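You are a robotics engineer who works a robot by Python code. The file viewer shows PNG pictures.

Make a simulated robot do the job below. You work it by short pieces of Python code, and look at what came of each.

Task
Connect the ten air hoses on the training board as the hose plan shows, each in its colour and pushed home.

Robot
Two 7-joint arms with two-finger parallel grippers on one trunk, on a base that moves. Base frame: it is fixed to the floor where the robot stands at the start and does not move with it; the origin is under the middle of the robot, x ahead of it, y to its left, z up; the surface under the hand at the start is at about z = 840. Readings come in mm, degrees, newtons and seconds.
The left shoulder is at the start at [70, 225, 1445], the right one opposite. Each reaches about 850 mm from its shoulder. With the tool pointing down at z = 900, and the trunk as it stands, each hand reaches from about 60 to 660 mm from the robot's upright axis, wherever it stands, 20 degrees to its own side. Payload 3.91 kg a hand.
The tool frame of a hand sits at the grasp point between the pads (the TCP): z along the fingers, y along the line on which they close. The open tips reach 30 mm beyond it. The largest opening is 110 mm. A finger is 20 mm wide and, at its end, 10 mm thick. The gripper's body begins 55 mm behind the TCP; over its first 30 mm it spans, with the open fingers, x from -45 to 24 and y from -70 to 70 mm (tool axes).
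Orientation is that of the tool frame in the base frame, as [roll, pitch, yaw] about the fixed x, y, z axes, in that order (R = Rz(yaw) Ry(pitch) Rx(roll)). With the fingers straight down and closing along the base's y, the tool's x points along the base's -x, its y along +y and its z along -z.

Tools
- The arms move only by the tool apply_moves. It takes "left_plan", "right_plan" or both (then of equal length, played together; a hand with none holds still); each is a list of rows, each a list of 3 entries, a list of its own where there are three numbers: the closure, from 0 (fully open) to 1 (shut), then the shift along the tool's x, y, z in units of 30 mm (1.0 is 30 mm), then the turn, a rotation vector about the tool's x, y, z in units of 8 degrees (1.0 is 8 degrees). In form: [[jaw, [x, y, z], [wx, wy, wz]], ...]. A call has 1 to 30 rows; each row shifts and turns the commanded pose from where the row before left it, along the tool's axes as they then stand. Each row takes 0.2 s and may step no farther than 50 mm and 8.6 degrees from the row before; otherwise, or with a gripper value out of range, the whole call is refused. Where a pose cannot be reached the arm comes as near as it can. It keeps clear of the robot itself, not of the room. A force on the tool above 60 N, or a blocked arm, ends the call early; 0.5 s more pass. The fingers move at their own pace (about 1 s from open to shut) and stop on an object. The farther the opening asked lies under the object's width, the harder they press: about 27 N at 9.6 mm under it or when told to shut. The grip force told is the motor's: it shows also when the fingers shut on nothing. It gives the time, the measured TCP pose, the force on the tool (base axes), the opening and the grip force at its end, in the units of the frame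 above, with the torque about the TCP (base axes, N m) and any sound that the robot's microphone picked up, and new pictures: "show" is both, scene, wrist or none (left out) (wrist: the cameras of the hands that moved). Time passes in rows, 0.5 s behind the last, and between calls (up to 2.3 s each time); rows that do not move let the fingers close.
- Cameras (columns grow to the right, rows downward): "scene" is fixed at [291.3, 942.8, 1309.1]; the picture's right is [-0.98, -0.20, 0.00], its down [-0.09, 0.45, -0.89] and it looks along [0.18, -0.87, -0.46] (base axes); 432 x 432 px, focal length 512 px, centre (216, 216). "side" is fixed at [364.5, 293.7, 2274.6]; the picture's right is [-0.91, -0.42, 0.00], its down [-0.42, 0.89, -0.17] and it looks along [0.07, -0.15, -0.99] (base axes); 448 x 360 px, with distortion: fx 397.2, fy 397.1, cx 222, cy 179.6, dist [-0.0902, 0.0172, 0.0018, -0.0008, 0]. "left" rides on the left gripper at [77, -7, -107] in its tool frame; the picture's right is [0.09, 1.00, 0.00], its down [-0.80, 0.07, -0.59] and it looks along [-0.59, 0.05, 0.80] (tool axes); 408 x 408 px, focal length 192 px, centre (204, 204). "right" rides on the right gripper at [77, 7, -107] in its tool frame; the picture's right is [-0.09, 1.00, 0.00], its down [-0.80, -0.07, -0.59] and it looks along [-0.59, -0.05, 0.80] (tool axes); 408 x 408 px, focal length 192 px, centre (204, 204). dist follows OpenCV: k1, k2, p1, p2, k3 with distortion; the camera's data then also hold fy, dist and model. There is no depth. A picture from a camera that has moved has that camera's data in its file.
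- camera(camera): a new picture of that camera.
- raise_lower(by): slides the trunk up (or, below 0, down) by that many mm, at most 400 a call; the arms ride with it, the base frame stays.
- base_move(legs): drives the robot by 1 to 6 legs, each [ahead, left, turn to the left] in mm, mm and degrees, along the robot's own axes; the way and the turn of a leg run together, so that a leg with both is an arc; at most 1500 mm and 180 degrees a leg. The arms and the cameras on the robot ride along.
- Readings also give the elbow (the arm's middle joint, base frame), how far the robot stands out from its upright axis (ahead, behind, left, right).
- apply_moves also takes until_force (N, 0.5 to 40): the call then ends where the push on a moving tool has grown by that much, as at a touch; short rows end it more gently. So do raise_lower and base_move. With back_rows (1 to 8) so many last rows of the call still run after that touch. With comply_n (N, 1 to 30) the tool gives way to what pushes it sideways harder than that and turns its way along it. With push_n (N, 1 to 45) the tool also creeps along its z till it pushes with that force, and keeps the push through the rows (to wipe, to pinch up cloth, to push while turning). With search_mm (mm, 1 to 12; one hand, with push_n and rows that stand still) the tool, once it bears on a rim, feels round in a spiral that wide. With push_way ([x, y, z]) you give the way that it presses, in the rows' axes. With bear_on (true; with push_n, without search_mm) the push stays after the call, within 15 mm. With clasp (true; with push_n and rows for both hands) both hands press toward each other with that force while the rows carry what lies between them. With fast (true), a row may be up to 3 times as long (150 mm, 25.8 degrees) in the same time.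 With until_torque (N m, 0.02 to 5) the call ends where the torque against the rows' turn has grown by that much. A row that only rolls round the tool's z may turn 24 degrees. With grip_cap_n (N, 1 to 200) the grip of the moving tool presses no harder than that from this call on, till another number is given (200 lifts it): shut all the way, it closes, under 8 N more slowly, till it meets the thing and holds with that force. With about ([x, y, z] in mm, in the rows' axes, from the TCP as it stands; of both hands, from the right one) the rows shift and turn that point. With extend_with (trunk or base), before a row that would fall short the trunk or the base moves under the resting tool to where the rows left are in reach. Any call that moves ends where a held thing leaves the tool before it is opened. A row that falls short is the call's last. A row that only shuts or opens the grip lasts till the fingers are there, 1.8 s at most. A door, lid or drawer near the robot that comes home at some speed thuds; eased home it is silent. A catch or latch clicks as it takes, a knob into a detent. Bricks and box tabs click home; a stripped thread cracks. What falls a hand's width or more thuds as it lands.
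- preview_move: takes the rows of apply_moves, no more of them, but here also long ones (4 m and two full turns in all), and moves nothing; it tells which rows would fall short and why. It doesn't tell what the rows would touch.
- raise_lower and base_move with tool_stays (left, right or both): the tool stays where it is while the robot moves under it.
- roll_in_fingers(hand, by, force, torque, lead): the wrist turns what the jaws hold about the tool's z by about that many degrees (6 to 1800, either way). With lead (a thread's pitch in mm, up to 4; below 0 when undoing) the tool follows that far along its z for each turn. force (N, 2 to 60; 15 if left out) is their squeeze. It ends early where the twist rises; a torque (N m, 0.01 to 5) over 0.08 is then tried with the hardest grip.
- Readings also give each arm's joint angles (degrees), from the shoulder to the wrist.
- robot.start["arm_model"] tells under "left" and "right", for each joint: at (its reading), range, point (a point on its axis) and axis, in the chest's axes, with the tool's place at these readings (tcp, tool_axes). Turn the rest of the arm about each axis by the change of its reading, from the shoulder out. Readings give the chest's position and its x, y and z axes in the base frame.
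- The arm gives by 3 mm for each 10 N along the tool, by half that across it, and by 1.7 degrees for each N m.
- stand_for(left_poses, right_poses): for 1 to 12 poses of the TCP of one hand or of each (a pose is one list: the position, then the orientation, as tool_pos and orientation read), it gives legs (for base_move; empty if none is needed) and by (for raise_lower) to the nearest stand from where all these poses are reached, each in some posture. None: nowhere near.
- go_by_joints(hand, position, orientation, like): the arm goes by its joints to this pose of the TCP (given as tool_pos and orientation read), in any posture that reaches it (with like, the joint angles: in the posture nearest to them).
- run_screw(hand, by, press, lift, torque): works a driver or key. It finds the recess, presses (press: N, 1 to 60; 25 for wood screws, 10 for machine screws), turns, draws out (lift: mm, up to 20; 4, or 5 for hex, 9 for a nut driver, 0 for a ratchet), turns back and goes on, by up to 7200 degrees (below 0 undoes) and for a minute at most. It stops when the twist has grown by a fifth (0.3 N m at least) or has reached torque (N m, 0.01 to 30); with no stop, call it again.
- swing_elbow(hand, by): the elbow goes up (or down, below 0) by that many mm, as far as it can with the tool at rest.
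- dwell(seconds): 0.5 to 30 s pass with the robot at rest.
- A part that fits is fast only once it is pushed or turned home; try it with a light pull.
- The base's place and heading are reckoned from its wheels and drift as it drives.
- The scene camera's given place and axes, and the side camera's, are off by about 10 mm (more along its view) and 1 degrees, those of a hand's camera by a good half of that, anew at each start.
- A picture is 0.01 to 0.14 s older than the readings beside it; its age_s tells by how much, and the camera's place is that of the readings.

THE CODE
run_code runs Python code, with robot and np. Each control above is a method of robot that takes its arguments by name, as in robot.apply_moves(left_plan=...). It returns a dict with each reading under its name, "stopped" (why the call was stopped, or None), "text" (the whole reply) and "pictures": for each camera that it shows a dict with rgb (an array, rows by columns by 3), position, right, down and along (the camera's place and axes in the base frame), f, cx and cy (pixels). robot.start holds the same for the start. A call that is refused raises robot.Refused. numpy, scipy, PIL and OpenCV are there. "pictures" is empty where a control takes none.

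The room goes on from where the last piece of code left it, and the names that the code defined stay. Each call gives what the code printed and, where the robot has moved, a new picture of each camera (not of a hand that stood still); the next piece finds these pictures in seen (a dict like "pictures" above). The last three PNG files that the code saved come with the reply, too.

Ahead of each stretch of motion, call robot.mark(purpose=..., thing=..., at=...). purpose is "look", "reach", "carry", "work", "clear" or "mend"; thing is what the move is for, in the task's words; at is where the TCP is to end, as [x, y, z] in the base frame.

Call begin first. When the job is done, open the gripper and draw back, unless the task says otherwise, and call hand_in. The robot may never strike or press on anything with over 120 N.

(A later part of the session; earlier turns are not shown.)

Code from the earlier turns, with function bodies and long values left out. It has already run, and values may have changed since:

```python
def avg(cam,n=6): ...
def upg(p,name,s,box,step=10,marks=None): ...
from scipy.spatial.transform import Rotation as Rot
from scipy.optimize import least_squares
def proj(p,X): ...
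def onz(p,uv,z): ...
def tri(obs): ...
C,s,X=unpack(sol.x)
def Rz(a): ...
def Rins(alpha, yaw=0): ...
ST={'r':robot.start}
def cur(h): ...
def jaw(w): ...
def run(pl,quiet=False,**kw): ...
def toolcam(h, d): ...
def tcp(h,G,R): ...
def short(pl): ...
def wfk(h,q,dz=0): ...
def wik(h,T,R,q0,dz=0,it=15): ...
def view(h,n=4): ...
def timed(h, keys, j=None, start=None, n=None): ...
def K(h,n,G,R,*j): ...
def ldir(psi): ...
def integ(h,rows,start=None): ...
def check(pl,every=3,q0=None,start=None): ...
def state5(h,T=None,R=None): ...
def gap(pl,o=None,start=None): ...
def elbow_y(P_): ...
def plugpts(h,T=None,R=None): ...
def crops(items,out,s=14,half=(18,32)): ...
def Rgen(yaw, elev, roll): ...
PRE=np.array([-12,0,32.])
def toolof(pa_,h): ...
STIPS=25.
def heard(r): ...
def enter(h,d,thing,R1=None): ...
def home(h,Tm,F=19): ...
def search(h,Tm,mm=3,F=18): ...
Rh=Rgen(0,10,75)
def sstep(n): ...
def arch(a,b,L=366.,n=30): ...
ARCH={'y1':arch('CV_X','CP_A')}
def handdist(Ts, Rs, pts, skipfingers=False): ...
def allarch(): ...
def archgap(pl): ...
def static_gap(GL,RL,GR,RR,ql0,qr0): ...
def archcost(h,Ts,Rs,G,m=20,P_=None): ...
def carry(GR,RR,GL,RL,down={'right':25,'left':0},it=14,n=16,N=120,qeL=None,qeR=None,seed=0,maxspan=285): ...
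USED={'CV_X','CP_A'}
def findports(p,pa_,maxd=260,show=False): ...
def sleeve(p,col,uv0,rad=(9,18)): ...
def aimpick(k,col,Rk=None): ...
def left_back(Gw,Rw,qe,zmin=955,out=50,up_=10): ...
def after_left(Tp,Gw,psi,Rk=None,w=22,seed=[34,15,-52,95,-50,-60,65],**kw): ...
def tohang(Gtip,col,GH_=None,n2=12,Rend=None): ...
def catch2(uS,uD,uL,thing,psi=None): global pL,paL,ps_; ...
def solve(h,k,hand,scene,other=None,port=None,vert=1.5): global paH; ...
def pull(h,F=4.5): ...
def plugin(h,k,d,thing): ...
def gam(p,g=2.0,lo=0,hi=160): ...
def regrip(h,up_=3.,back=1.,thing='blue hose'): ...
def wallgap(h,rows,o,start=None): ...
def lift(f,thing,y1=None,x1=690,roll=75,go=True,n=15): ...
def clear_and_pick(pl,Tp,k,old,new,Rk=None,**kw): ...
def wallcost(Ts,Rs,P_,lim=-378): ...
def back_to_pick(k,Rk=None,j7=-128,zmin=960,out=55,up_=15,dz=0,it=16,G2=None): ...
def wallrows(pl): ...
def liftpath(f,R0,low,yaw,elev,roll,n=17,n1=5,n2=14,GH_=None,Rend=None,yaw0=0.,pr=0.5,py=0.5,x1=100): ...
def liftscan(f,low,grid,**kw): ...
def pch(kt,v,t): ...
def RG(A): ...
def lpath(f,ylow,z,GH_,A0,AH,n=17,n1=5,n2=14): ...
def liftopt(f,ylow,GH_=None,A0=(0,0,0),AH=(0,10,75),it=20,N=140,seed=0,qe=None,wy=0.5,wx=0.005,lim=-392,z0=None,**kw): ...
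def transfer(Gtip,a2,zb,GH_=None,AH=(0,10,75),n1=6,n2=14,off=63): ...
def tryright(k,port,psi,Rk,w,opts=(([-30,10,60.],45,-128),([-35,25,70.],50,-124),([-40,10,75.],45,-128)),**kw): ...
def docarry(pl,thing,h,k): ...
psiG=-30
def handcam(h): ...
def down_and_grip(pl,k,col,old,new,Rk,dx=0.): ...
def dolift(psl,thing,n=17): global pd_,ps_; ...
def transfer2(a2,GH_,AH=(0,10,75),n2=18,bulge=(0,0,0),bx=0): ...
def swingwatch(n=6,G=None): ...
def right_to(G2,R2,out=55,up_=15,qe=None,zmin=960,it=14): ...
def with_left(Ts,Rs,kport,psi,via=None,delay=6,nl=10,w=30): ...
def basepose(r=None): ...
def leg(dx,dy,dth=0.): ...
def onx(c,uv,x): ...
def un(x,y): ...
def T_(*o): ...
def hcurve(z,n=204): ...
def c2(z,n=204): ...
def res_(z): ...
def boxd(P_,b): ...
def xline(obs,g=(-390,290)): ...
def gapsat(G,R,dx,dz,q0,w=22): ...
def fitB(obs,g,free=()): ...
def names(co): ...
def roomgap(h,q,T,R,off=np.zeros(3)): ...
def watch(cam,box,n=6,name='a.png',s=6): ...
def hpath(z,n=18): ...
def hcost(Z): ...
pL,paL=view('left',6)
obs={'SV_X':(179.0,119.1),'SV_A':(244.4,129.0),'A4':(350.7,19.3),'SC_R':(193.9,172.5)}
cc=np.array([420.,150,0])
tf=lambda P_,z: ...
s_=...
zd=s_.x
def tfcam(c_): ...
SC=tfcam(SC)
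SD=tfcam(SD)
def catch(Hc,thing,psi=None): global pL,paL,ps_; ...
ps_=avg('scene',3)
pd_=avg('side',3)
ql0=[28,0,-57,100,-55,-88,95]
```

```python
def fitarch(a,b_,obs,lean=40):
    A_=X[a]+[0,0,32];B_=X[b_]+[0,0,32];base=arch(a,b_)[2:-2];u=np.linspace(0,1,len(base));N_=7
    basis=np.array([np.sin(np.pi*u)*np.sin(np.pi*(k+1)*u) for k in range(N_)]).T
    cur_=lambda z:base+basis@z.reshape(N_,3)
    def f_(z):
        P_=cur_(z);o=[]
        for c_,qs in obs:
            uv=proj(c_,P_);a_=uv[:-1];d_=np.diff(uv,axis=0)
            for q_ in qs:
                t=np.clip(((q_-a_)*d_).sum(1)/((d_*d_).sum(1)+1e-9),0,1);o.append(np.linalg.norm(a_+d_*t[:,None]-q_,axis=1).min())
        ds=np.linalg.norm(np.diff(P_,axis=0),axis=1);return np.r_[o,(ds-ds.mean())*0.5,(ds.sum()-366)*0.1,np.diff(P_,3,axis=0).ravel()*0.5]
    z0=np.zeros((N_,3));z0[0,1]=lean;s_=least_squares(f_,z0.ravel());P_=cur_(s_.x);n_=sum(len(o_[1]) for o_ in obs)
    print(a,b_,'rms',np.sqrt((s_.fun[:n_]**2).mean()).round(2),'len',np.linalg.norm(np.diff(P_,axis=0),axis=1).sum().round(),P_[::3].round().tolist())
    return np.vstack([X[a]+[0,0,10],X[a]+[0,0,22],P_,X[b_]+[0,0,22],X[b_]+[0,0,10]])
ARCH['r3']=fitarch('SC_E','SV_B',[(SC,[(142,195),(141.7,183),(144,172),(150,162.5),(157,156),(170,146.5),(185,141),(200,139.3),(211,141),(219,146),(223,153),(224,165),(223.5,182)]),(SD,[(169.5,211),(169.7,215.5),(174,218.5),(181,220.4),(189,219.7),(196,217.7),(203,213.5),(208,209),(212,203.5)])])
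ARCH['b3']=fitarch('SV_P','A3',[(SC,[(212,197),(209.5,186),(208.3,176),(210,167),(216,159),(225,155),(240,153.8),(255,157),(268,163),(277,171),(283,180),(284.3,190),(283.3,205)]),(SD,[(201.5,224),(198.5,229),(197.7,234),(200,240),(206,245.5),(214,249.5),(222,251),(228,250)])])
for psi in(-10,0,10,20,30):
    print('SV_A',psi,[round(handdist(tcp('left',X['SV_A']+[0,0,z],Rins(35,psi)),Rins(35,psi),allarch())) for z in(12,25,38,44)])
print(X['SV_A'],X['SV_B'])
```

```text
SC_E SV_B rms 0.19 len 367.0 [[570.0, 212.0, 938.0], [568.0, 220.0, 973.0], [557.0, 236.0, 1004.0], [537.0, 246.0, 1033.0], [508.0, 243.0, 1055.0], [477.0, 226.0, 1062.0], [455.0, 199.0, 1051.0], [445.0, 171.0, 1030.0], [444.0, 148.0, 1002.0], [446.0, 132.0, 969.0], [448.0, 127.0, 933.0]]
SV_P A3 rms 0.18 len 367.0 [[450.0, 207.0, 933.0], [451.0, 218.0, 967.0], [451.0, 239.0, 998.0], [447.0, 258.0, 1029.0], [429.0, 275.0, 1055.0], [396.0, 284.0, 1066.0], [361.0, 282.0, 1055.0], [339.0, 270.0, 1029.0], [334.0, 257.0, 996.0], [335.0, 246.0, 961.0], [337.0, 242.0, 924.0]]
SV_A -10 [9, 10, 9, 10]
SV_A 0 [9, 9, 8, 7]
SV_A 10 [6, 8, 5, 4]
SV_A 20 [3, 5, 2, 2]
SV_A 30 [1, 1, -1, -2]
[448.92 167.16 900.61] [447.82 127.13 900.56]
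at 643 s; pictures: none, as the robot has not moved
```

```python
res=[]
for psr,seed in((70,0),(62,1)):
    print('---',psr,seed);res.append(carry(X['SC_R']+[0,0,48],Rins(35,psr),np.array([398,135,978.]),Rins(35,0),it=18,N=150,seed=seed))
```

```text
--- 70 0
cost 190.0 [-49.  76.  89.  -4.  27.  21. 137. 210.   7.  14. -17.  10.  -7.  16. 130.  -9. -11.   3.  16. -94.  81. -12. -14.   6.]
right [[582, -1, 1347], [576, 55, 1317], [599, 137, 1236], [623, 183, 1118], [599, 154, 1019], [568, 117, 965]]
left [[523, -2, 991], [503, 16, 1033], [475, 30, 1058], [444, 52, 1041], [414, 100, 1001], [398, 135, 978]]
right end q [ 22.  44. -18.  98. -73. -22.  52.] min margin [ 77.  63. 106.  10.   7.  85. 116.] err 0.0 elbow y min -282 z min 1097 end elbow [ 294. -228. 1115.]
left end q [ 17.  -3. -52. 109. -76. -98. 109.] min margin [83.  6. 73. 35.  8. 17. 52.] err 0.0 elbow y min 338 z min 1031 end elbow [  90.  363. 1031.]
hose span (of 325) [322, 301, 261, 223, 214, 217, 201, 176, 171]
gap [133, 129, 123, 114, 106, 101, 101, 96, 91, 94, 92, 97, 105, 101, 99, 102, 96, 91]
right to arches [347, 341, 332, 317, 298, 273, 240, 205, 173, 141, 113, 90, 74, 68, 74, 78, 70, 66] tip 78
left to arches [79, 77, 75, 74, 75, 78, 82, 86, 88, 87, 76, 61, 45, 31, 32, 37, 40, 40] tip 43
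(18, 'every row is in reach')
--- 62 1
cost 187.0 [-44.  25.  53. -19.  16.  19. 246. 135. 105.   4. -20.  20. -34.  23. 111. -21.  -5.  -9.   5. -50.  -1.   8. -18.  20.]
right [[582, -3, 1343], [596, 48, 1297], [655, 115, 1218], [668, 144, 1124], [616, 133, 1030], [568, 117, 965]]
left [[519, 0, 992], [483, 30, 1025], [450, 55, 1018], [428, 82, 994], [409, 114, 980], [398, 135, 978]]
right end q [ 19.  44. -17. 102. -70. -28.  59.] min margin [ 77.  63. 106.  10.   7.  84. 109.] err 0.0 elbow y min -287 z min 1097 end elbow [ 283. -231. 1109.]
left end q [ 19.  -0. -54. 110. -69. -96. 105.] min margin [85.  7. 73. 34. 15. 19. 52.] err 0.0 elbow y min 341 z min 1032 end elbow [  91.  376. 1032.]
hose span (of 325) [320, 293, 257, 256, 272, 266, 232, 188, 171]
gap [135, 135, 136, 138, 144, 153, 143, 127, 117, 113, 114, 119, 128, 130, 110, 102, 90, 85]
right to arches [347, 341, 332, 316, 296, 272, 247, 224, 201, 180, 160, 139, 115, 94, 85, 75, 63, 58] tip 94
left to arches [77, 72, 65, 57, 54, 58, 65, 61, 53, 45, 37, 30, 27, 30, 35, 38, 40, 40] tip 39
(18, 'every row is in reach')
at 643 s; pictures: scene, side
```

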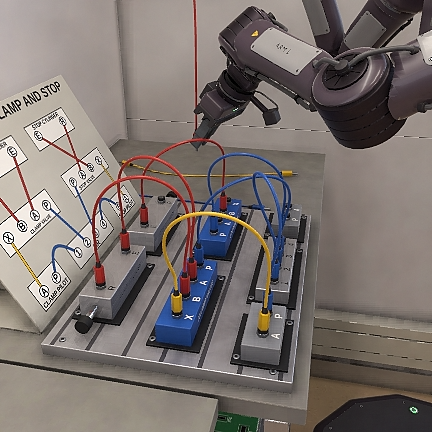

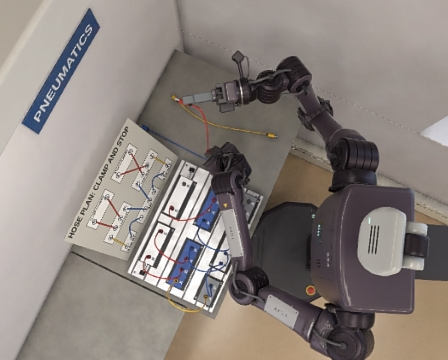

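```python
pl=res[1];r=docarry(pl,'red hose','right','SC_R')
```

```text
t 647.0 stopped None chest [-2.7, 125.3, 1312.3]
right pos=[557.1, 97.4, 971.9] orient=[180.0, 35.1, -118.0] force=[0.2, -0.6, 0.3] torque=[0.02, -0.01, 0.0] width=11.2 force=27.3 joint =[22.5, 50.0, -24.7, 103.6, -65.2, -23.1, 62.3] elbow=[292.4, -248.5, 1135.8]
left pos=[377.1, 133.9, 998.6] orient=[179.9, 34.9, -180.0] force=[0.0, -0.5, 0.0] torque=[-0.02, -0.03, 0.06] width=12.2 force=26.8 joint =[18.8, 0.4, -55.2, 110.4, -64.3, -96.2, 101.4] elbow=[90.8, 380.8, 1028.8]
  | left joints allow a turn about the tool's z of: [60.0, -160.0]
  | right joints allow a turn about the tool's z of: [120.0, -250.0]
SC_R 0.72 [197.5 143.4] [1.  1.4] | SV_A 0.61 [348.3 115.5] [1.6 0.6] | SV_X 0.78 [365.5  15.1] [1.2 1.3] | 
refined [-0.44 -0.65  0.01  0.09 -0.16  0.05] {'SC_R': [-0.0, -0.4], 'SV_A': [-0.4, 0.2], 'SV_X': [0.2, -0.0]}
scene tip,centre,back,boot,port [[161.7, 186.2], [161.0, 173.7], [160.7, 167.6], [160.5, 163.5], [161.3, 197.7]]
right tip,centre,back,boot,port [[199.0, 163.5], [200.4, 190.0], [201.1, 203.7], [201.7, 213.2], [197.5, 143.0]]
left tip,centre,back,boot,port [[185.9, 196.1], [184.7, 209.9], [184.2, 216.7], [183.8, 221.4], [187.8, 184.5]]
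at 647 s; pictures: scene, right, left, side, a.png
```

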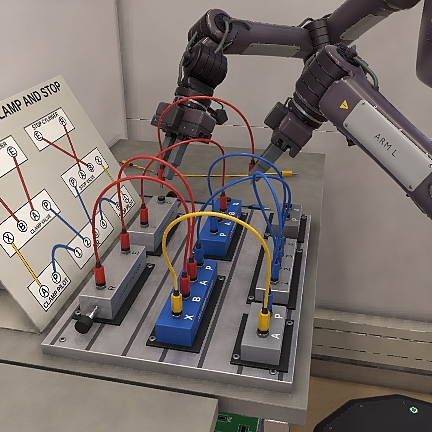

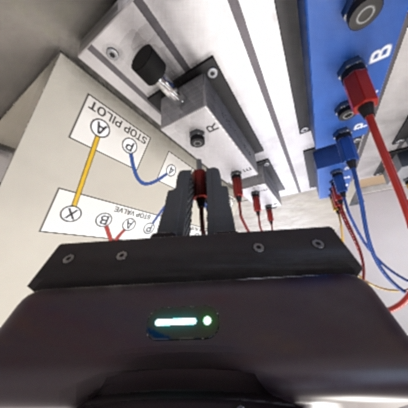

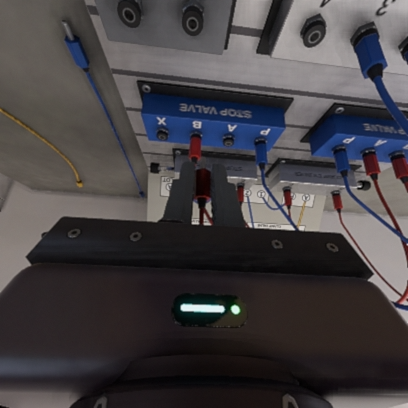

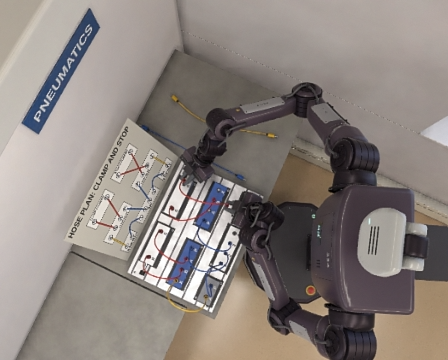

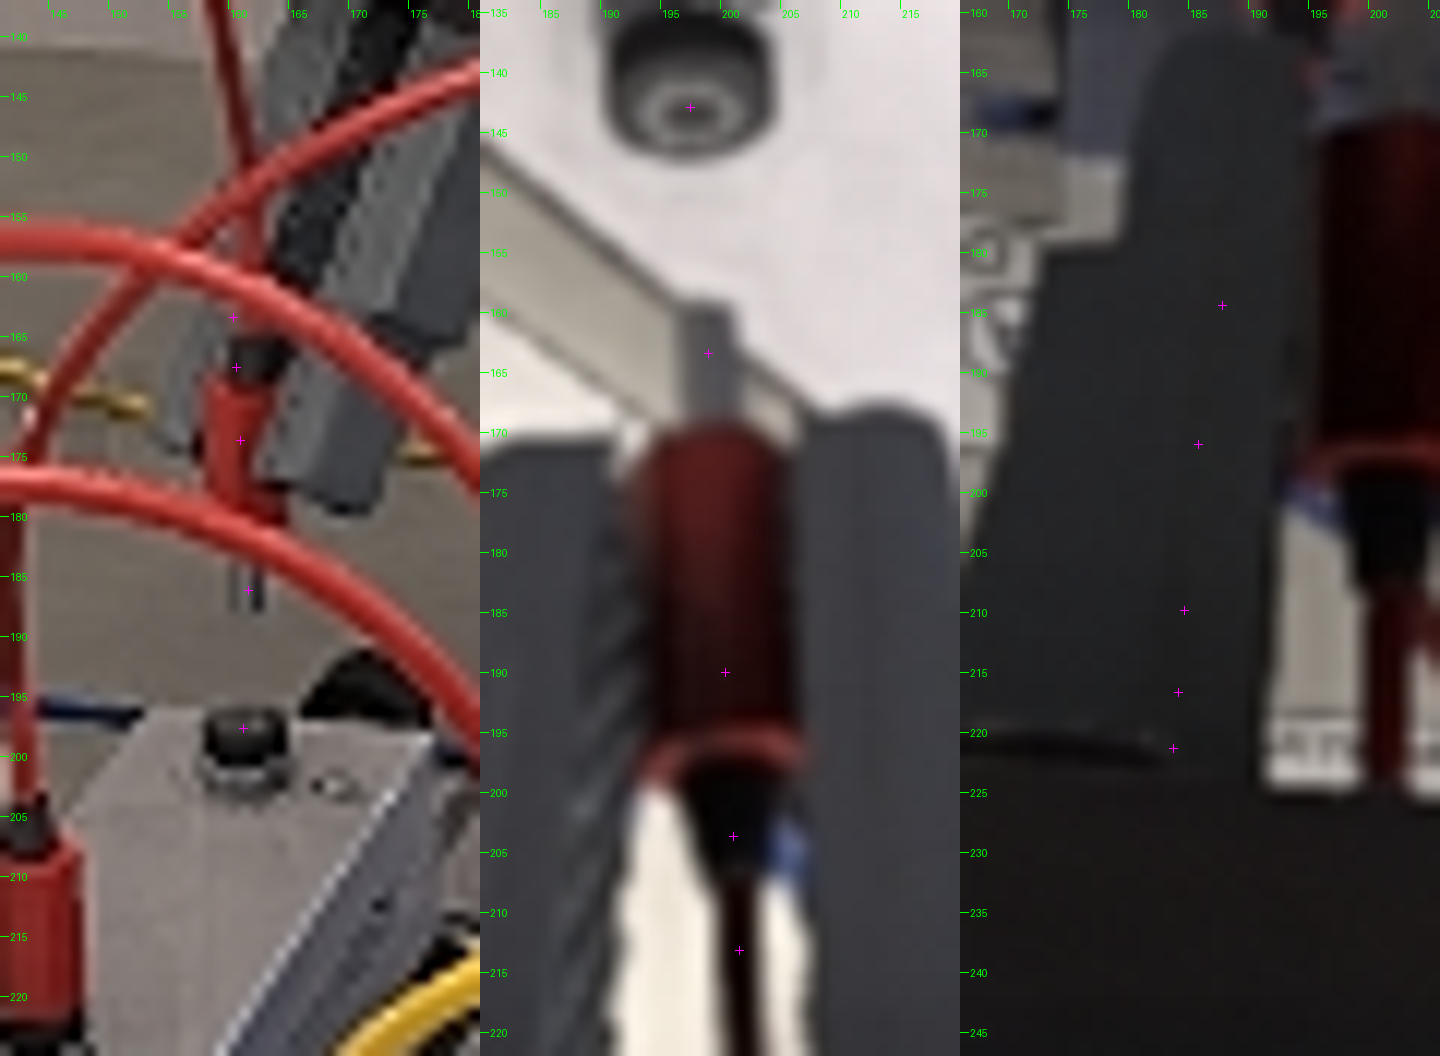

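```python
d=solve('right','SC_R',[(198.8,160.6),(200.4,198.4)],[(161.6,187.7),(161.7,168.8)],vert=5)
```

```text
plug in hand [-4.21 27.73 -6.41 -0.12  0.  ] res [ 0.  -0.4  0.1  1.2 -0.4  0.7  0.6  0.1]
to mouth [  0.88   0.92 -19.57] axis [ 0.05  0.1  -0.99] tool by sight - reading [-0.89 -1.42 -1.61]
at 647 s; pictures: none, as the robot has not moved
```

```python
def plugin(h,k,d,thing,R1=None):
    Tm,dep=enter(h,d,thing,R1);hd=[]
    if dep<5:
        r=search(h,Tm);hd=heard(r);dep=Tm[2]-cur(h)[0][2]
    if not hd and dep>=5: dep,hd,r=home(h,Tm,20)
    ok=False
    if hd:
        u,st=pull(h);ok=bool(st) and u<2.5
    print('OK' if ok else 'NOT OK',hd);ST['Tm']=Tm
    if ok: USED.add(k)
    ps_=avg('scene',2);p_,pa_=view(h,3);Tt,Rt=toolof(pa_,h);Q=np.vstack([plugpts(h,Tt,Rt),X[k]]);crops([(ps_,SC,Q),(p_,pa_,Q)],'a.png',s=10,half=(24,36));return ok
T,R=cur('right');al=np.radians(28.6);ptip=np.array([-4.21,0,27.73])+STIPS*np.array([np.sin(al),0,np.cos(al)]);R1_=Rins(29,62)
d1=d+R@ptip-R1_@ptip;print(d1)
ok=plugin('right','SC_R',d1,'red hose',R1_)
```

```text
[  3.19   5.27 -17.47]
enter: depth 1.8 force [-2.6, 0.2, 0.7] [] stopped in row 6 (
t 652.0 stopped stopped in row 2 (right hand): it sank and bears again, or is held from two sides; the commanded pose is now the measured one chest [-4.1, 124.3, 1312.5]
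right pos=[559.6, 101.0, 940.0] orient=[-179.6, 31.4, -117.7] force=[-0.1, -0.1, 0.6] torque=[-0.04, 0.07, 0.03] width=11.1 force=27.4 joint =[24.4, 47.2, -28.8, 98.9, -64.7, -26.3, 60.0] elbow=[297.5, -235.2, 1126.9]
  | right joints allow a turn about the tool's z of: [130.0, -250.0]
  | the right tool went since the first touch: [-1.2, -1.5, -9.9]
  | heard: snap
  | stopped in row 2 (right hand): it sank and bears again, or is held from two sides; the commanded pose is now the measured one
moved [ -1.8  -1.  -12.6] depth 14.43426366370511
pull: rose 0.1 force [-1.1, -0.4, -0.9] [] stopped in row 3 (
OK ['heard: snap']
at 653 s; pictures: scene, right, side, a.png
```

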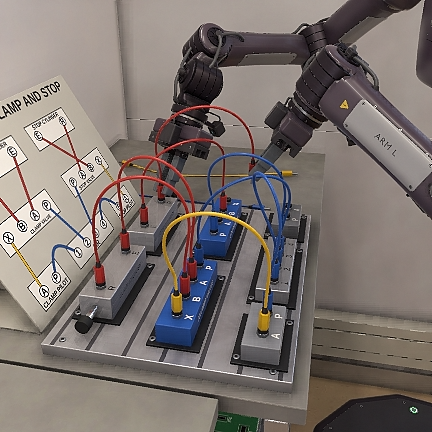

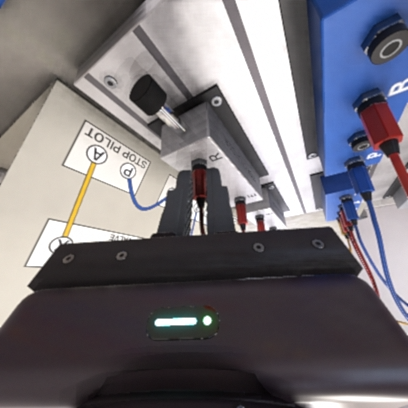

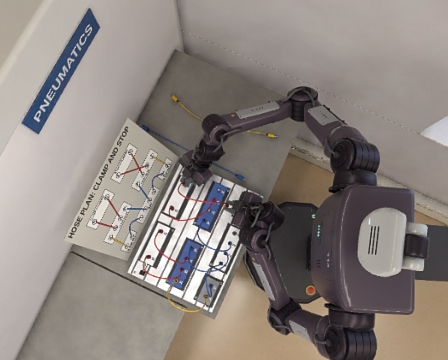

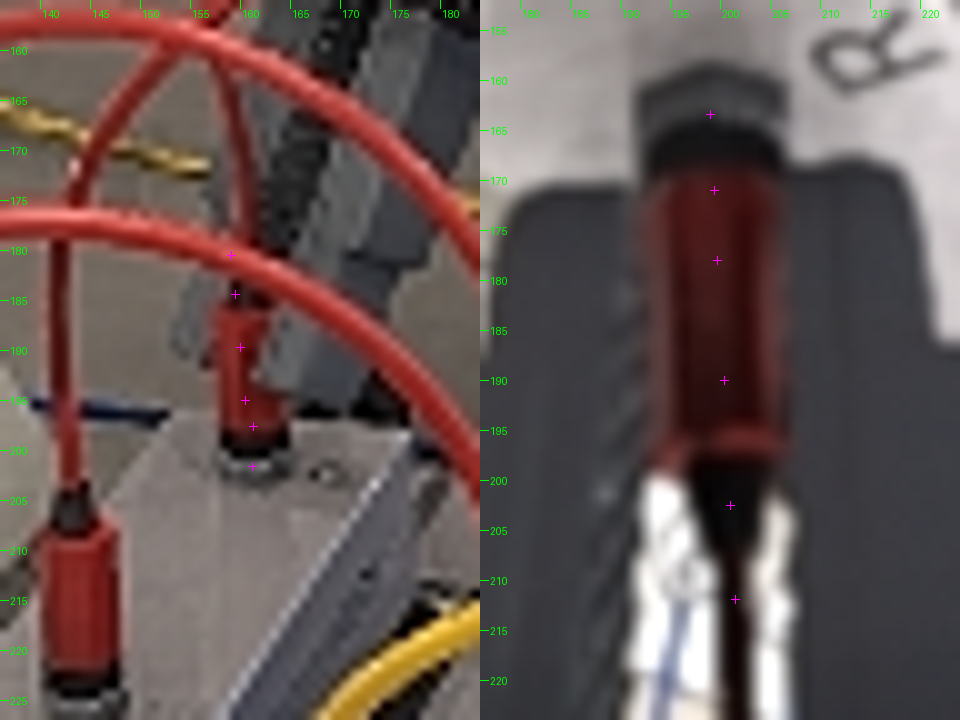

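```python
Tq=np.array([662.5,-168.1,956.7]);Rq=Rot.from_euler('xyz',[-179,-55.1,-0.7],degrees=True).as_matrix();tcq=toolcam('right',C['right'])
cq=dict(tcq,position=Tq+Rq@tcq['position'],right=Rq@tcq['right'],down=Rq@tcq['down'],along=Rq@tcq['along'])
for nm,u,z in(('plate far',(79,135),843),('plate near',(56,243),843),('strut foot far',(27,142),843),('strut foot near',(10,212),843),('board corner',(48,256),843),('f0',(105,144),846),('yellow',(207,165),846),('yellow boot',(204,177),846),('yellow tip',(212,152),846)): print(nm,tf(onz(cq,u,z),zd).round())
print(X['f0'],X['n0'])
pL,paL=view('left',5);upg(gam(pL,1.5,0,150),'a.png',10,(60,140,190,225))
```

```text
plate far [828.  16. 843.]
plate near [658.  25. 843.]
strut foot far [826. 104. 843.]
strut foot near [708. 102. 843.]
board corner [642.  33. 843.]
f0 [802. -31. 846.]
yellow [ 748. -183.  846.]
yellow boot [ 730. -177.  846.]
yellow tip [ 768. -192.  846.]
[801.53 -29.68 846.83] [396.37   3.82 846.87]
at 653 s; pictures: a.png
```

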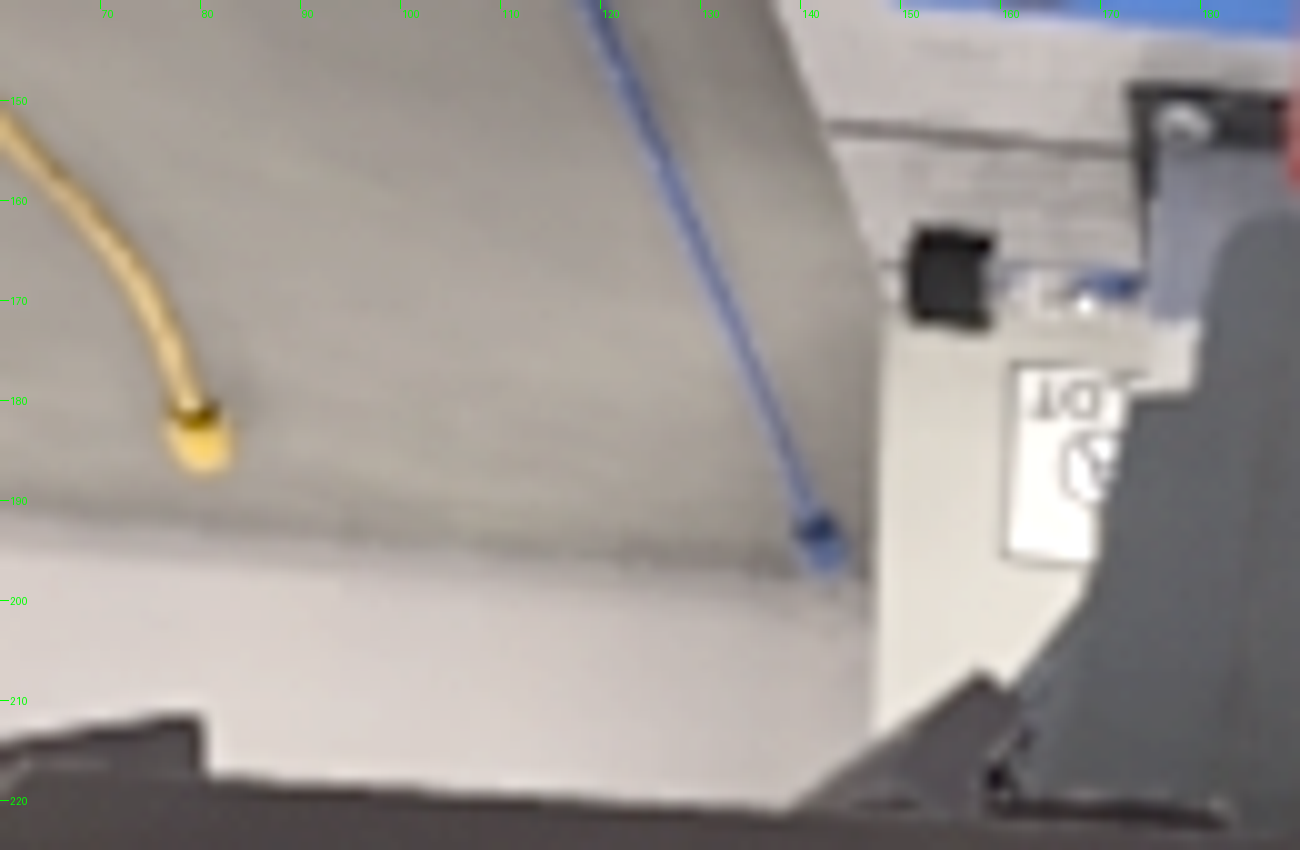

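```python
EDGE=np.array([[642,30,845.]])+np.linspace(0,1,40)[:,None]*[148,-4,257];PLAN=np.vstack([EDGE+[0,dy,0] for dy in(0,15,30,45)])
for yaw in(5,9,12,15):
    R_=Rgen(yaw,0,0);print(yaw,[round(handdist(tcp('right',X['f0']+o_,R_),R_,PLAN)+2.2) for o_ in([0,0,0],[-6,-2,16],[-12,-3,32],[-12,-12,32],[-25,-35,60],[-5,-30,100],[-10,-50,200])],wik('right',tcp('right',X['f0'],R_),R_,[37,37,-47,59,-2,-33,-112])[0].round())
```

```text
5 [6, 5, 6, 13, 29, 24, 68] [  35.   39.  -48.   56.   -2.  -24. -113.]
9 [11, 11, 8, 15, 33, 27, 73] [  35.   40.  -48.   56.   -4.  -20. -115.]
12 [16, 15, 9, 17, 36, 31, 77] [  35.   41.  -49.   55.   -6.  -16. -116.]
15 [21, 19, 12, 20, 40, 35, 80] [  36.   41.  -49.   54.   -8.  -13. -117.]
at 653 s; pictures: none, as the robot has not moved
```

```python
PRE0=PRE.copy();PRE=np.array([-10.,-13,30]);Rk=Rgen(12,0,0)
pl=tryright('f0','SV_A',-2,Rk,25,opts=(([-30,-50,60.],55,-124),([-40,-60,70.],55,-120),([-25,-45,55.],60,-128)),delay=7,nl=9,via=[432,163,958])
ps=integ('right',pl['right_plan']);print('plan board',[round(handdist(T_,R_,np.vstack([PLAN,PLAN+[0,60,0],PLAN+[0,120,0]]))) for T_,R_ in ps])
```

```text
[-30, -50, 60.0] 30 True
cost 192.0 [ 107.  -81.   45.   23.  -18.   76.  -73. -135.   46.   71.  -27.   54.] want [  18.   47.  -21.   75.  -16.  -23. -123.]
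[[566, 113, 936], [575, 77, 985], [608, 44, 989], [636, 9, 990], [658, -31, 988], [675, -72, 980], [693, -101, 961], [719, -103, 938], [750, -90, 918], [785, -54, 886]]
right end q [  24.   40.  -26.   66.  -12.  -23. -127.] min margin [ 70.  63. 101.  39.  11.  64.  45.] err 0.0 elbow y min -282 z min 1104 end elbow [ 296. -207. 1104.]
left end q [ 34.  10. -62. 103. -59. -77. 105.] min margin [85. 23. 85. 34. 19. 19. 67.] err 0.0 elbow y min 380 z min 1033 end elbow [ 140.  448. 1072.]
hose span (of 325) [183, 168, 184, 207, 228, 252, 277, 302, 329, 351, 363, 371, 378, 385, 388]
gap [77, 79, 90, 100, 113, 131, 150, 169, 188, 207, 217, 226, 233, 238, 243, 246, 245, 246, 248, 250, 252, 253, 254, 253, 252, 249, 245, 230, 213, 203] wall -354.0
right to arches [47, 52, 68, 91, 107, 125, 145, 163, 179, 195, 211, 225, 239, 252, 266, 280, 294, 306, 315, 321, 316, 305, 296, 287, 279, 272, 260, 240, 226, 219] tip 96
left to arches [41, 41, 41, 41, 41, 41, 41, 38, 33, 27, 20, 16, 14, 12, 8, 8, 8, 8, 8, 8, 8, 8, 8, 8, 8, 8, 8, 8, 8, 8] tip 39
(30, 'every row is in reach')
right end q [  24.   40.  -26.   66.  -12.  -23. -127.] min margin [ 70.  63. 101.  39.  11.  64.  45.] err 0.0 elbow y min -282 z min 1104 end elbow [ 296. -207. 1104.]
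left end q [ 34.  10. -62. 103. -59. -77. 105.] min margin [85. 23. 85. 34. 19. 19. 67.] err 0.0 elbow y min 380 z min 1033 end elbow [ 140.  448. 1072.]
hose span (of 325) [183, 168, 184, 207, 228, 252, 277, 302, 329, 351, 363, 371, 378, 385, 388]
wall (arm, hand) [(-351, -254), (-360, -265), (-363, -270), (-355, -267)]

plan board [81, 91, 110, 113, 105, 94, 83, 74, 65, 59, 55, 54, 57, 63, 72, 83, 95, 106, 114, 117, 116, 114, 111, 109, 105, 92, 69, 46, 26, 17]
at 653 s; pictures: scene, side
```

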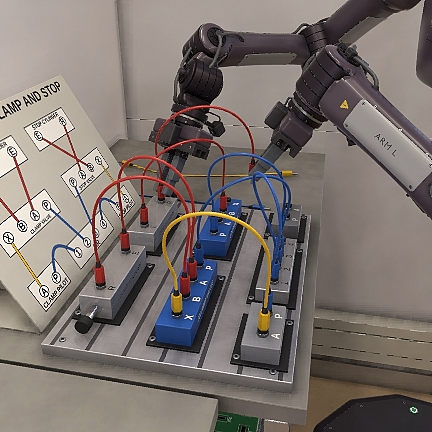

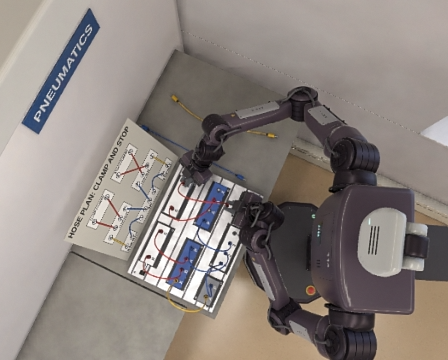

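```python
r=docarry(pl,'red hose','left','SV_A');PRE=PRE0
```

```text
t 660.2 stopped None chest [-3.2, 125.7, 1312.8]
right pos=[776.2, -46.3, 899.9] orient=[179.9, -55.0, 12.0] force=[0.8, -0.6, -0.3] torque=[0.0, 0.04, -0.03] width=25.1 force=0.0 joint =[25.5, 42.6, -31.7, 66.7, -11.0, -22.2, -123.0] elbow=[302.9, -213.1, 1115.2]
left pos=[428.7, 168.1, 962.1] orient=[180.0, 35.2, 177.7] force=[0.1, 0.1, 0.1] torque=[0.0, 0.03, -0.01] width=12.1 force=27.2 joint =[35.0, 10.2, -63.6, 102.8, -58.4, -77.0, 105.6] elbow=[140.3, 452.8, 1073.0]
  | left joints allow a turn about the tool's z of: [320.0, -200.0]
  | right joints allow a turn about the tool's z of: [240.0, -120.0]
SV_A 0.79 [203.2 139.6] [0.2 0.5] | SV_X 0.74 [112.5 133.1] [0.9 1.2] | 
refined [-0.17 -0.32 -0.45  0.06 -0.06  0.04] {'SV_A': [0.2, 0.2], 'SV_X': [-0.2, -0.3]}
scene tip,centre,back,boot,port [[219.2, 209.5], [219.3, 196.5], [219.4, 190.1], [219.4, 185.8], [218.7, 217.8]]
left tip,centre,back,boot,port [[203.9, 155.8], [202.5, 182.3], [201.7, 196.0], [201.2, 205.5], [203.4, 139.8]]
at 660 s; pictures: scene, right, left, side, a.png
```

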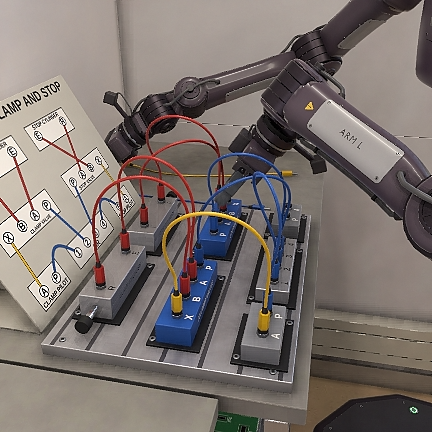

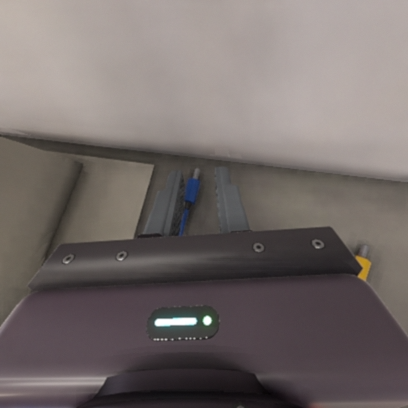

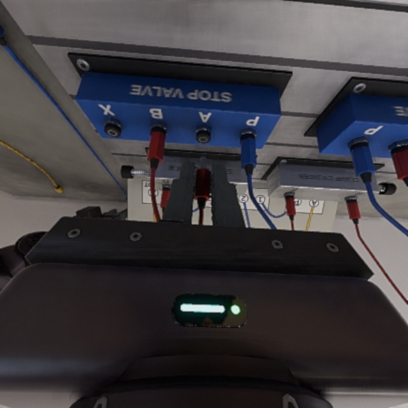

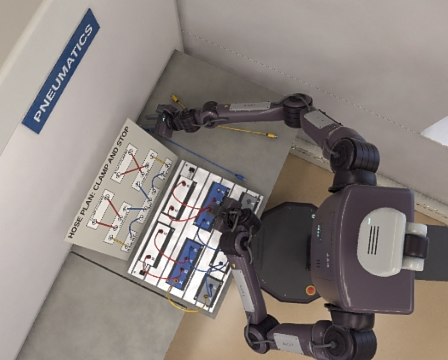

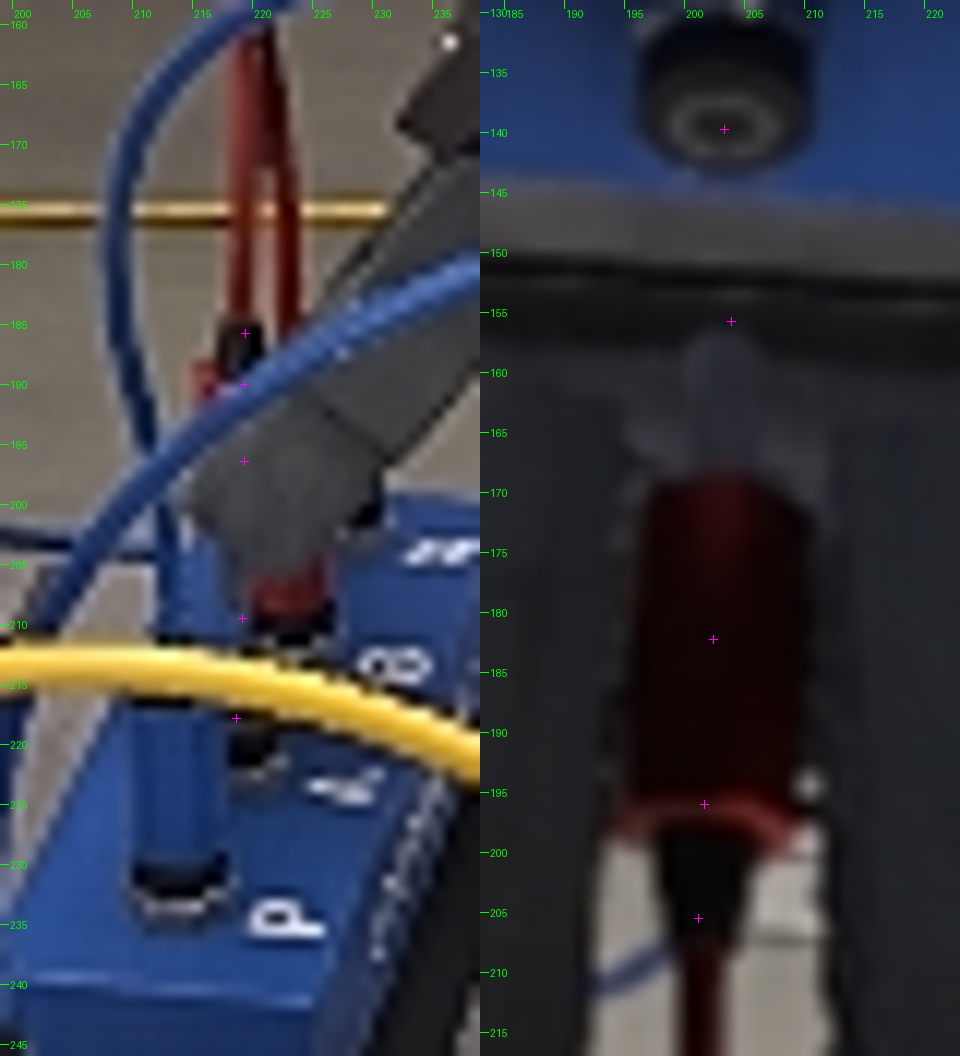

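```python
d=solve('left','SV_A',[(203.2,158.2),(201.7,199.2)],[(218.8,208.3),(218.9,189.2)],vert=2)
if np.hypot(d[0],d[1])<5.5: ok=plugin('left','SV_A',d,'red hose')
```

```text
plug in hand [-7.72 25.76 -0.72 -0.11 -0.01] res [ 0.6 -0.4 -0.4  0.3 -0.5  0.4  0.1 -0.6]
to mouth [ -0.11  -0.98 -18.97] axis [ 0.02 -0.   -1.  ] tool by sight - reading [-1.2   1.16 -0.92]
enter: depth 1.2 force [-0.6, -1.2, 0.1] [] stopped in row 7 (
t 665.3 stopped stopped in row 2 (left hand): it sank and bears again, or is held from two sides; the commanded pose is now the measured one chest [-4.6, 124.4, 1311.7]
left pos=[427.7, 166.5, 928.7] orient=[179.7, 37.0, 177.9] force=[-1.5, -0.5, 2.0] torque=[-0.01, 0.08, -0.03] width=12.1 force=27.5 joint =[42.6, 14.4, -77.9, 101.1, -42.8, -71.6, 104.7] elbow=[157.8, 480.2, 1097.0]
  | left joints allow a turn about the tool's z of: [230.0, -190.0]
  | the left tool went since the first touch: [-1.0, -0.7, -9.8]
  | heard: snap
  | stopped in row 2 (left hand): it sank and bears again, or is held from two sides; the commanded pose is now the measured one
moved [  0.   -1.4 -13.2] depth 14.431530382097662
pull: rose 0.0 force [-0.5, -2.0, -0.9] [] stopped in row 4 (
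OK ['heard: snap']
at 666 s; pictures: scene, left, side, a.png
```

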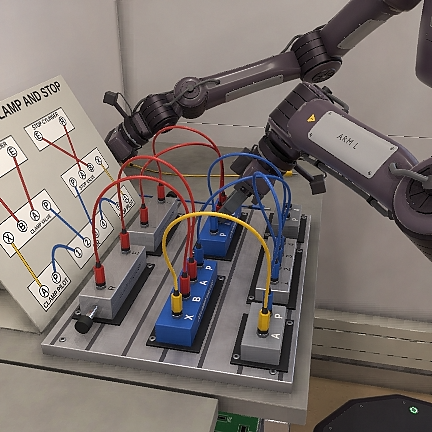

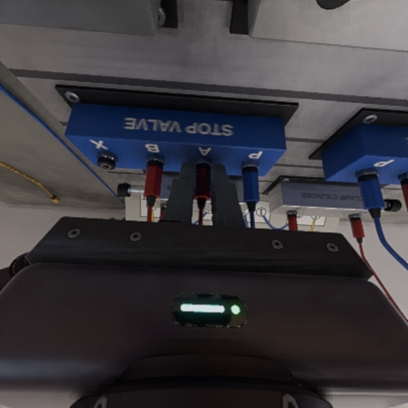

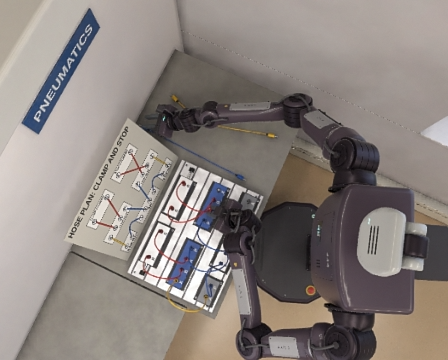

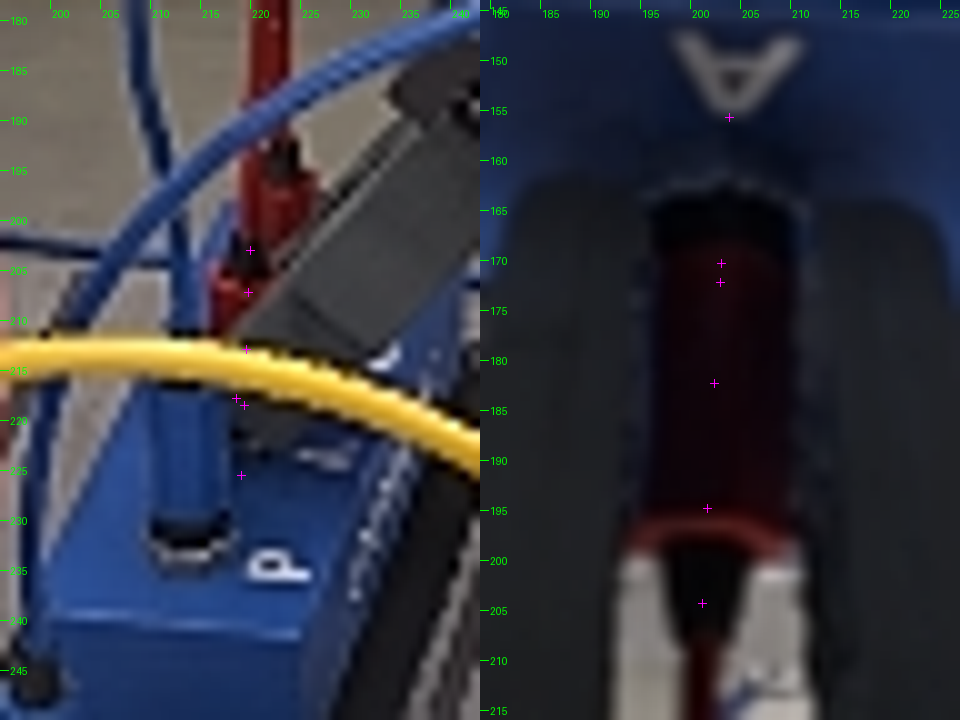

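```python
ARCH['r4']=arch('SC_R','SV_A');print(X['SP_P'],X['A4'],X['SP_A'],X['SV_X'])
ql0=[16,24,-60,125,-40,-95,100];qr0=[10,36,-25,113,-65,-41,66]
print('right first')
for psr in(30,50,70):
  for G,psi in [((300,215,965.),0),((305,220,965.),-15),((315,215,960.),-25),((380,215,975.),-15)]:
    print(psr,G,psi,static_gap(np.array(G),Rins(35,psi),X['SP_P']+[0,0,25],Rins(35,psr),ql0,qr0))
print('left first')
for psl_ in(0,15):
  for G,psr in [((400,40,990.),50),((380,40,985.),70),((420,60,1000.),60)]:
    print(psl_,G,psr,static_gap(X['A4']+[0,0,25],Rins(35,psl_),np.array(G),Rins(35,psr),ql0,qr0))
```

```text
[333.59 121.91 896.95] [335.84 204.06 892.37] [332.78  81.51 897.  ] [446.76  87.07 900.54]
right first
30 (300, 215, 965.0) 0 (-2, 30, 98, array([ 14.,  29., -62., 134., -45., -90.,  95.]), array([ 25.,  56., -99., 139.,  56., -68.,  30.]))
30 (305, 220, 965.0) -15 (15, 19, 98, array([  6.,  31., -48., 136., -53., -76.,  80.]), array([ 25.,  56., -99., 139.,  56., -68.,  30.]))
30 (315, 215, 960.0) -25 (16, 13, 98, array([  7.,  29., -43., 133., -65., -67.,  79.]), array([ 25.,  56., -99., 139.,  56., -68.,  30.]))
30 (380, 215, 975.0) -15 (28, -10, 98, array([  3.,  11., -34., 124., -59., -80.,  65.]), array([ 25.,  56., -99., 139.,  56., -68.,  30.]))
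50 (300, 215, 965.0) 0 (17, 30, 94, array([ 14.,  29., -62., 134., -45., -90.,  95.]), array([-28.,  55., -25., 141., -16., -52.,  47.]))
50 (305, 220, 965.0) -15 (36, 19, 94, array([  6.,  31., -48., 136., -53., -76.,  80.]), array([-28.,  55., -25., 141., -16., -52.,  47.]))
50 (315, 215, 960.0) -25 (39, 13, 94, array([  7.,  29., -43., 133., -65., -67.,  79.]), array([-28.,  55., -25., 141., -16., -52.,  47.]))
50 (380, 215, 975.0) -15 (44, -10, 94, array([  3.,  11., -34., 124., -59., -80.,  65.]), array([-28.,  55., -25., 141., -16., -52.,  47.]))
70 (300, 215, 965.0) 0 (39, 30, 90, array([ 14.,  29., -62., 134., -45., -90.,  95.]), array([-24.,  56., -14., 137., -44., -36.,  52.]))
70 (305, 220, 965.0) -15 (58, 19, 90, array([  6.,  31., -48., 136., -53., -76.,  80.]), array([-24.,  56., -14., 137., -44., -36.,  52.]))
70 (315, 215, 960.0) -25 (61, 13, 90, array([  7.,  29., -43., 133., -65., -67.,  79.]), array([-24.,  56., -14., 137., -44., -36.,  52.]))
70 (380, 215, 975.0) -15 (58, -10, 90, array([  3.,  11., -34., 124., -59., -80.,  65.]), array([-24.,  56., -14., 137., -44., -36.,  52.]))
left first
0 (400, 40, 990.0) 50 (98, 10, 96, array([ 32.,  28., -77., 122., -44., -81., 108.]), array([-32.,  45.,  22., 144., -71., -33.,  75.]))
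0 (380, 40, 985.0) 70 (105, 10, 104, array([ 32.,  28., -77., 122., -44., -81., 108.]), array([-42.,  60.,  27., 141., -62., -14.,  61.]))
0 (420, 60, 1000.0) 60 (105, 10, 75, array([ 32.,  28., -77., 122., -44., -81., 108.]), array([-22.,  61.,  13., 139., -65., -22.,  76.]))
15 (400, 40, 990.0) 50 (83, 15, 96, array([ 26.,  21., -75., 118., -41., -94., 113.]), array([-32.,  45.,  22., 144., -71., -33.,  75.]))
15 (380, 40, 985.0) 70 (87, 15, 104, array([ 26.,  21., -75., 118., -41., -94., 113.]), array([-42.,  60.,  27., 141., -62., -14.,  61.]))
15 (420, 60, 1000.0) 60 (89, 15, 75, array([ 26.,  21., -75., 118., -41., -94., 113.]), array([-22.,  61.,  13., 139., -65., -22.,  76.]))
at 666 s; pictures: none, as the robot has not moved
```

```python
def sg(GL,psl_,GR,psr,dz,ql=None,qr=None,RR=None):
    o_=np.array([0,0,dz]);RR=Rins(35,psr) if RR is None else RR;a=static_gap(np.array(GL)-o_,Rins(35,psl_),np.array(GR)-o_,RR,ql0 if ql is None else ql,qr0 if qr is None else qr)
    ey=elbow_y(wfk('right',a[4])[2]).round();return a[0],a[3].astype(int).tolist(),a[4].astype(int).tolist(),ey
for dz in(70,120):
    print('dz',dz)
    for psr in(45,60,75): print(' SP_P',psr,sg((300,222,965.),-12,X['SP_P']+[0,0,25],psr,dz))
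    print(' A4',sg(X['A4']+[0,0,25],10,(420,20,990.),60,dz))
    for psr in(60,80): print(' SV_X',psr,sg((295,85,970.),5,X['SV_X']+[0,0,25],psr,dz))
    print(' SP_A',sg(X['SP_A']+[0,0,25],10,(560,-50,990.),60,dz))
    print(' catch',sg((505,-10,975.),-20,(569,-24,1351.),0,dz,[41,-16,-60,72,-44,-63,63],[13,35,44,133,-71,-20,-31],Rh))
    R_=Rgen(-20,0,0);print(' yellow',wik('right',tcp('right',np.array([748,-183,846.-dz]),R_),R_,[22,55,-37,51,-7,-5,-109]))
```

```text
dz 70
 SP_P 45 (30, [56, 38, -108, 128, -22, -67, 102], [-25, 50, -40, 129, 8, -47, 30], np.float64(-359.0))
 SP_P 60 (47, [56, 38, -108, 128, -22, -67, 102], [-27, 51, -27, 128, -18, -39, 35], np.float64(-369.0))
 SP_P 75 (64, [56, 38, -108, 128, -22, -67, 102], [-22, 53, -23, 125, -36, -30, 34], np.float64(-370.0))
 A4 (122, [45, 22, -99, 110, -36, -79, 127], [-43, 63, 14, 130, -43, -19, 55], np.float64(-409.0))
 SV_X 60 (54, [30, 5, -91, 108, -41, -96, 119], [-14, 51, -16, 116, -41, -29, 46], np.float64(-361.0))
 SV_X 80 (71, [30, 5, -91, 108, -41, -96, 119], [-4, 52, -18, 108, -55, -16, 35], np.float64(-353.0))
 SP_A (179, [36, 1, -95, 95, -37, -88, 125], [-10, 63, 3, 100, -59, -6, 47], np.float64(-388.0))
 catch (142, [40, -14, -74, 68, -26, -62, 68], [2, 20, 48, 136, -68, -17, -46], np.float64(-242.0))
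 yellow (array([  21.88,   38.71,  -40.  ,   51.22,   12.31,  -30.47, -108.16]), np.float64(5.7137274565171e-13))
dz 120
 SP_P 45 (30, [66, 30, -126, 120, -7, -63, 104], [-24, 46, -42, 120, 10, -41, 27], np.float64(-346.0))
 SP_P 60 (47, [66, 30, -126, 120, -7, -63, 104], [-25, 48, -32, 119, -12, -34, 28], np.float64(-358.0))
 SP_P 75 (64, [66, 30, -126, 120, -7, -63, 104], [-20, 49, -28, 116, -29, -27, 26], np.float64(-357.0))
 A4 (122, [52, 17, -113, 102, -27, -73, 131], [-37, 63, 1, 123, -34, -19, 48], np.float64(-403.0))
 SV_X 60 (54, [37, 4, -101, 101, -39, -88, 128], [-13, 47, -21, 107, -34, -26, 38], np.float64(-347.0))
 SV_X 80 (71, [37, 4, -101, 101, -39, -88, 128], [-3, 49, -23, 100, -49, -15, 27], np.float64(-341.0))
 SP_A (179, [41, -2, -105, 87, -33, -81, 131], [-8, 60, -5, 94, -53, -6, 41], np.float64(-379.0))
 catch (142, [39, -15, -80, 61, -19, -55, 66], [-4, 12, 48, 134, -64, -14, -59], np.float64(-214.0))
 yellow (array([  28.08,   28.6 ,  -41.81,   29.94,   15.1 ,  -19.07, -109.64]), np.float64(3.2163475737794653e-13))
at 666 s; pictures: none, as the robot has not moved
```

```python
Tp=aimpick('f0','b',Rk);print(Tp,cur('right')[0])
psiG=-15;Gw=np.array([412.,42,962])
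pl,ok=after_left(Tp,Gw,psiG,Rk=Rk,w=25,seed=[28,0,-60,100,-50,-80,85])
ps=integ('right',pl['right_plan']);print('plan board',[round(handdist(a_,b_,PLAN)) for a_,b_ in ps])
```

```text
plug seen [804.1  -29.45 846.  ] was [801.53 -29.68 846.  ] size [13.  22.5]
[787.53 -32.97 867.14] [776.5 -46.6 899.7]
cost 31.0 [ -8.   3.   3. -18.  -6. -13. -86.  37.  16.   7. -11.   4.]
[[442, 166, 922], [415, 159, 962], [375, 109, 969], [402, 52, 964]]
left end q [ 32.  -4. -69.  98. -52. -81.  94.] min margin [98. 19. 64. 26. 29. 30. 66.] err 0.0 elbow y min 377 z min 1063 end elbow [ 153.  377. 1064.]
right end q [  29.   38.  -34.   58.   -8.  -19. -126.] min margin [ 92.  61. 113.  56.  73.  93.  46.] err 0.0 elbow y min -214 z min 1106 end elbow [ 315. -187. 1106.]
hose span (of 325) [383, 408, 432, 423, 392]
gap 99
left to arches [-5, 0, 13, 21, 30, 59, 63, 66, 63] tip 15
(9, 'every row is in reach')
plan board [17, 17, 16, 16, 13, 12, 12, 13, 13]
at 666 s; pictures: scene, side, b.png
```

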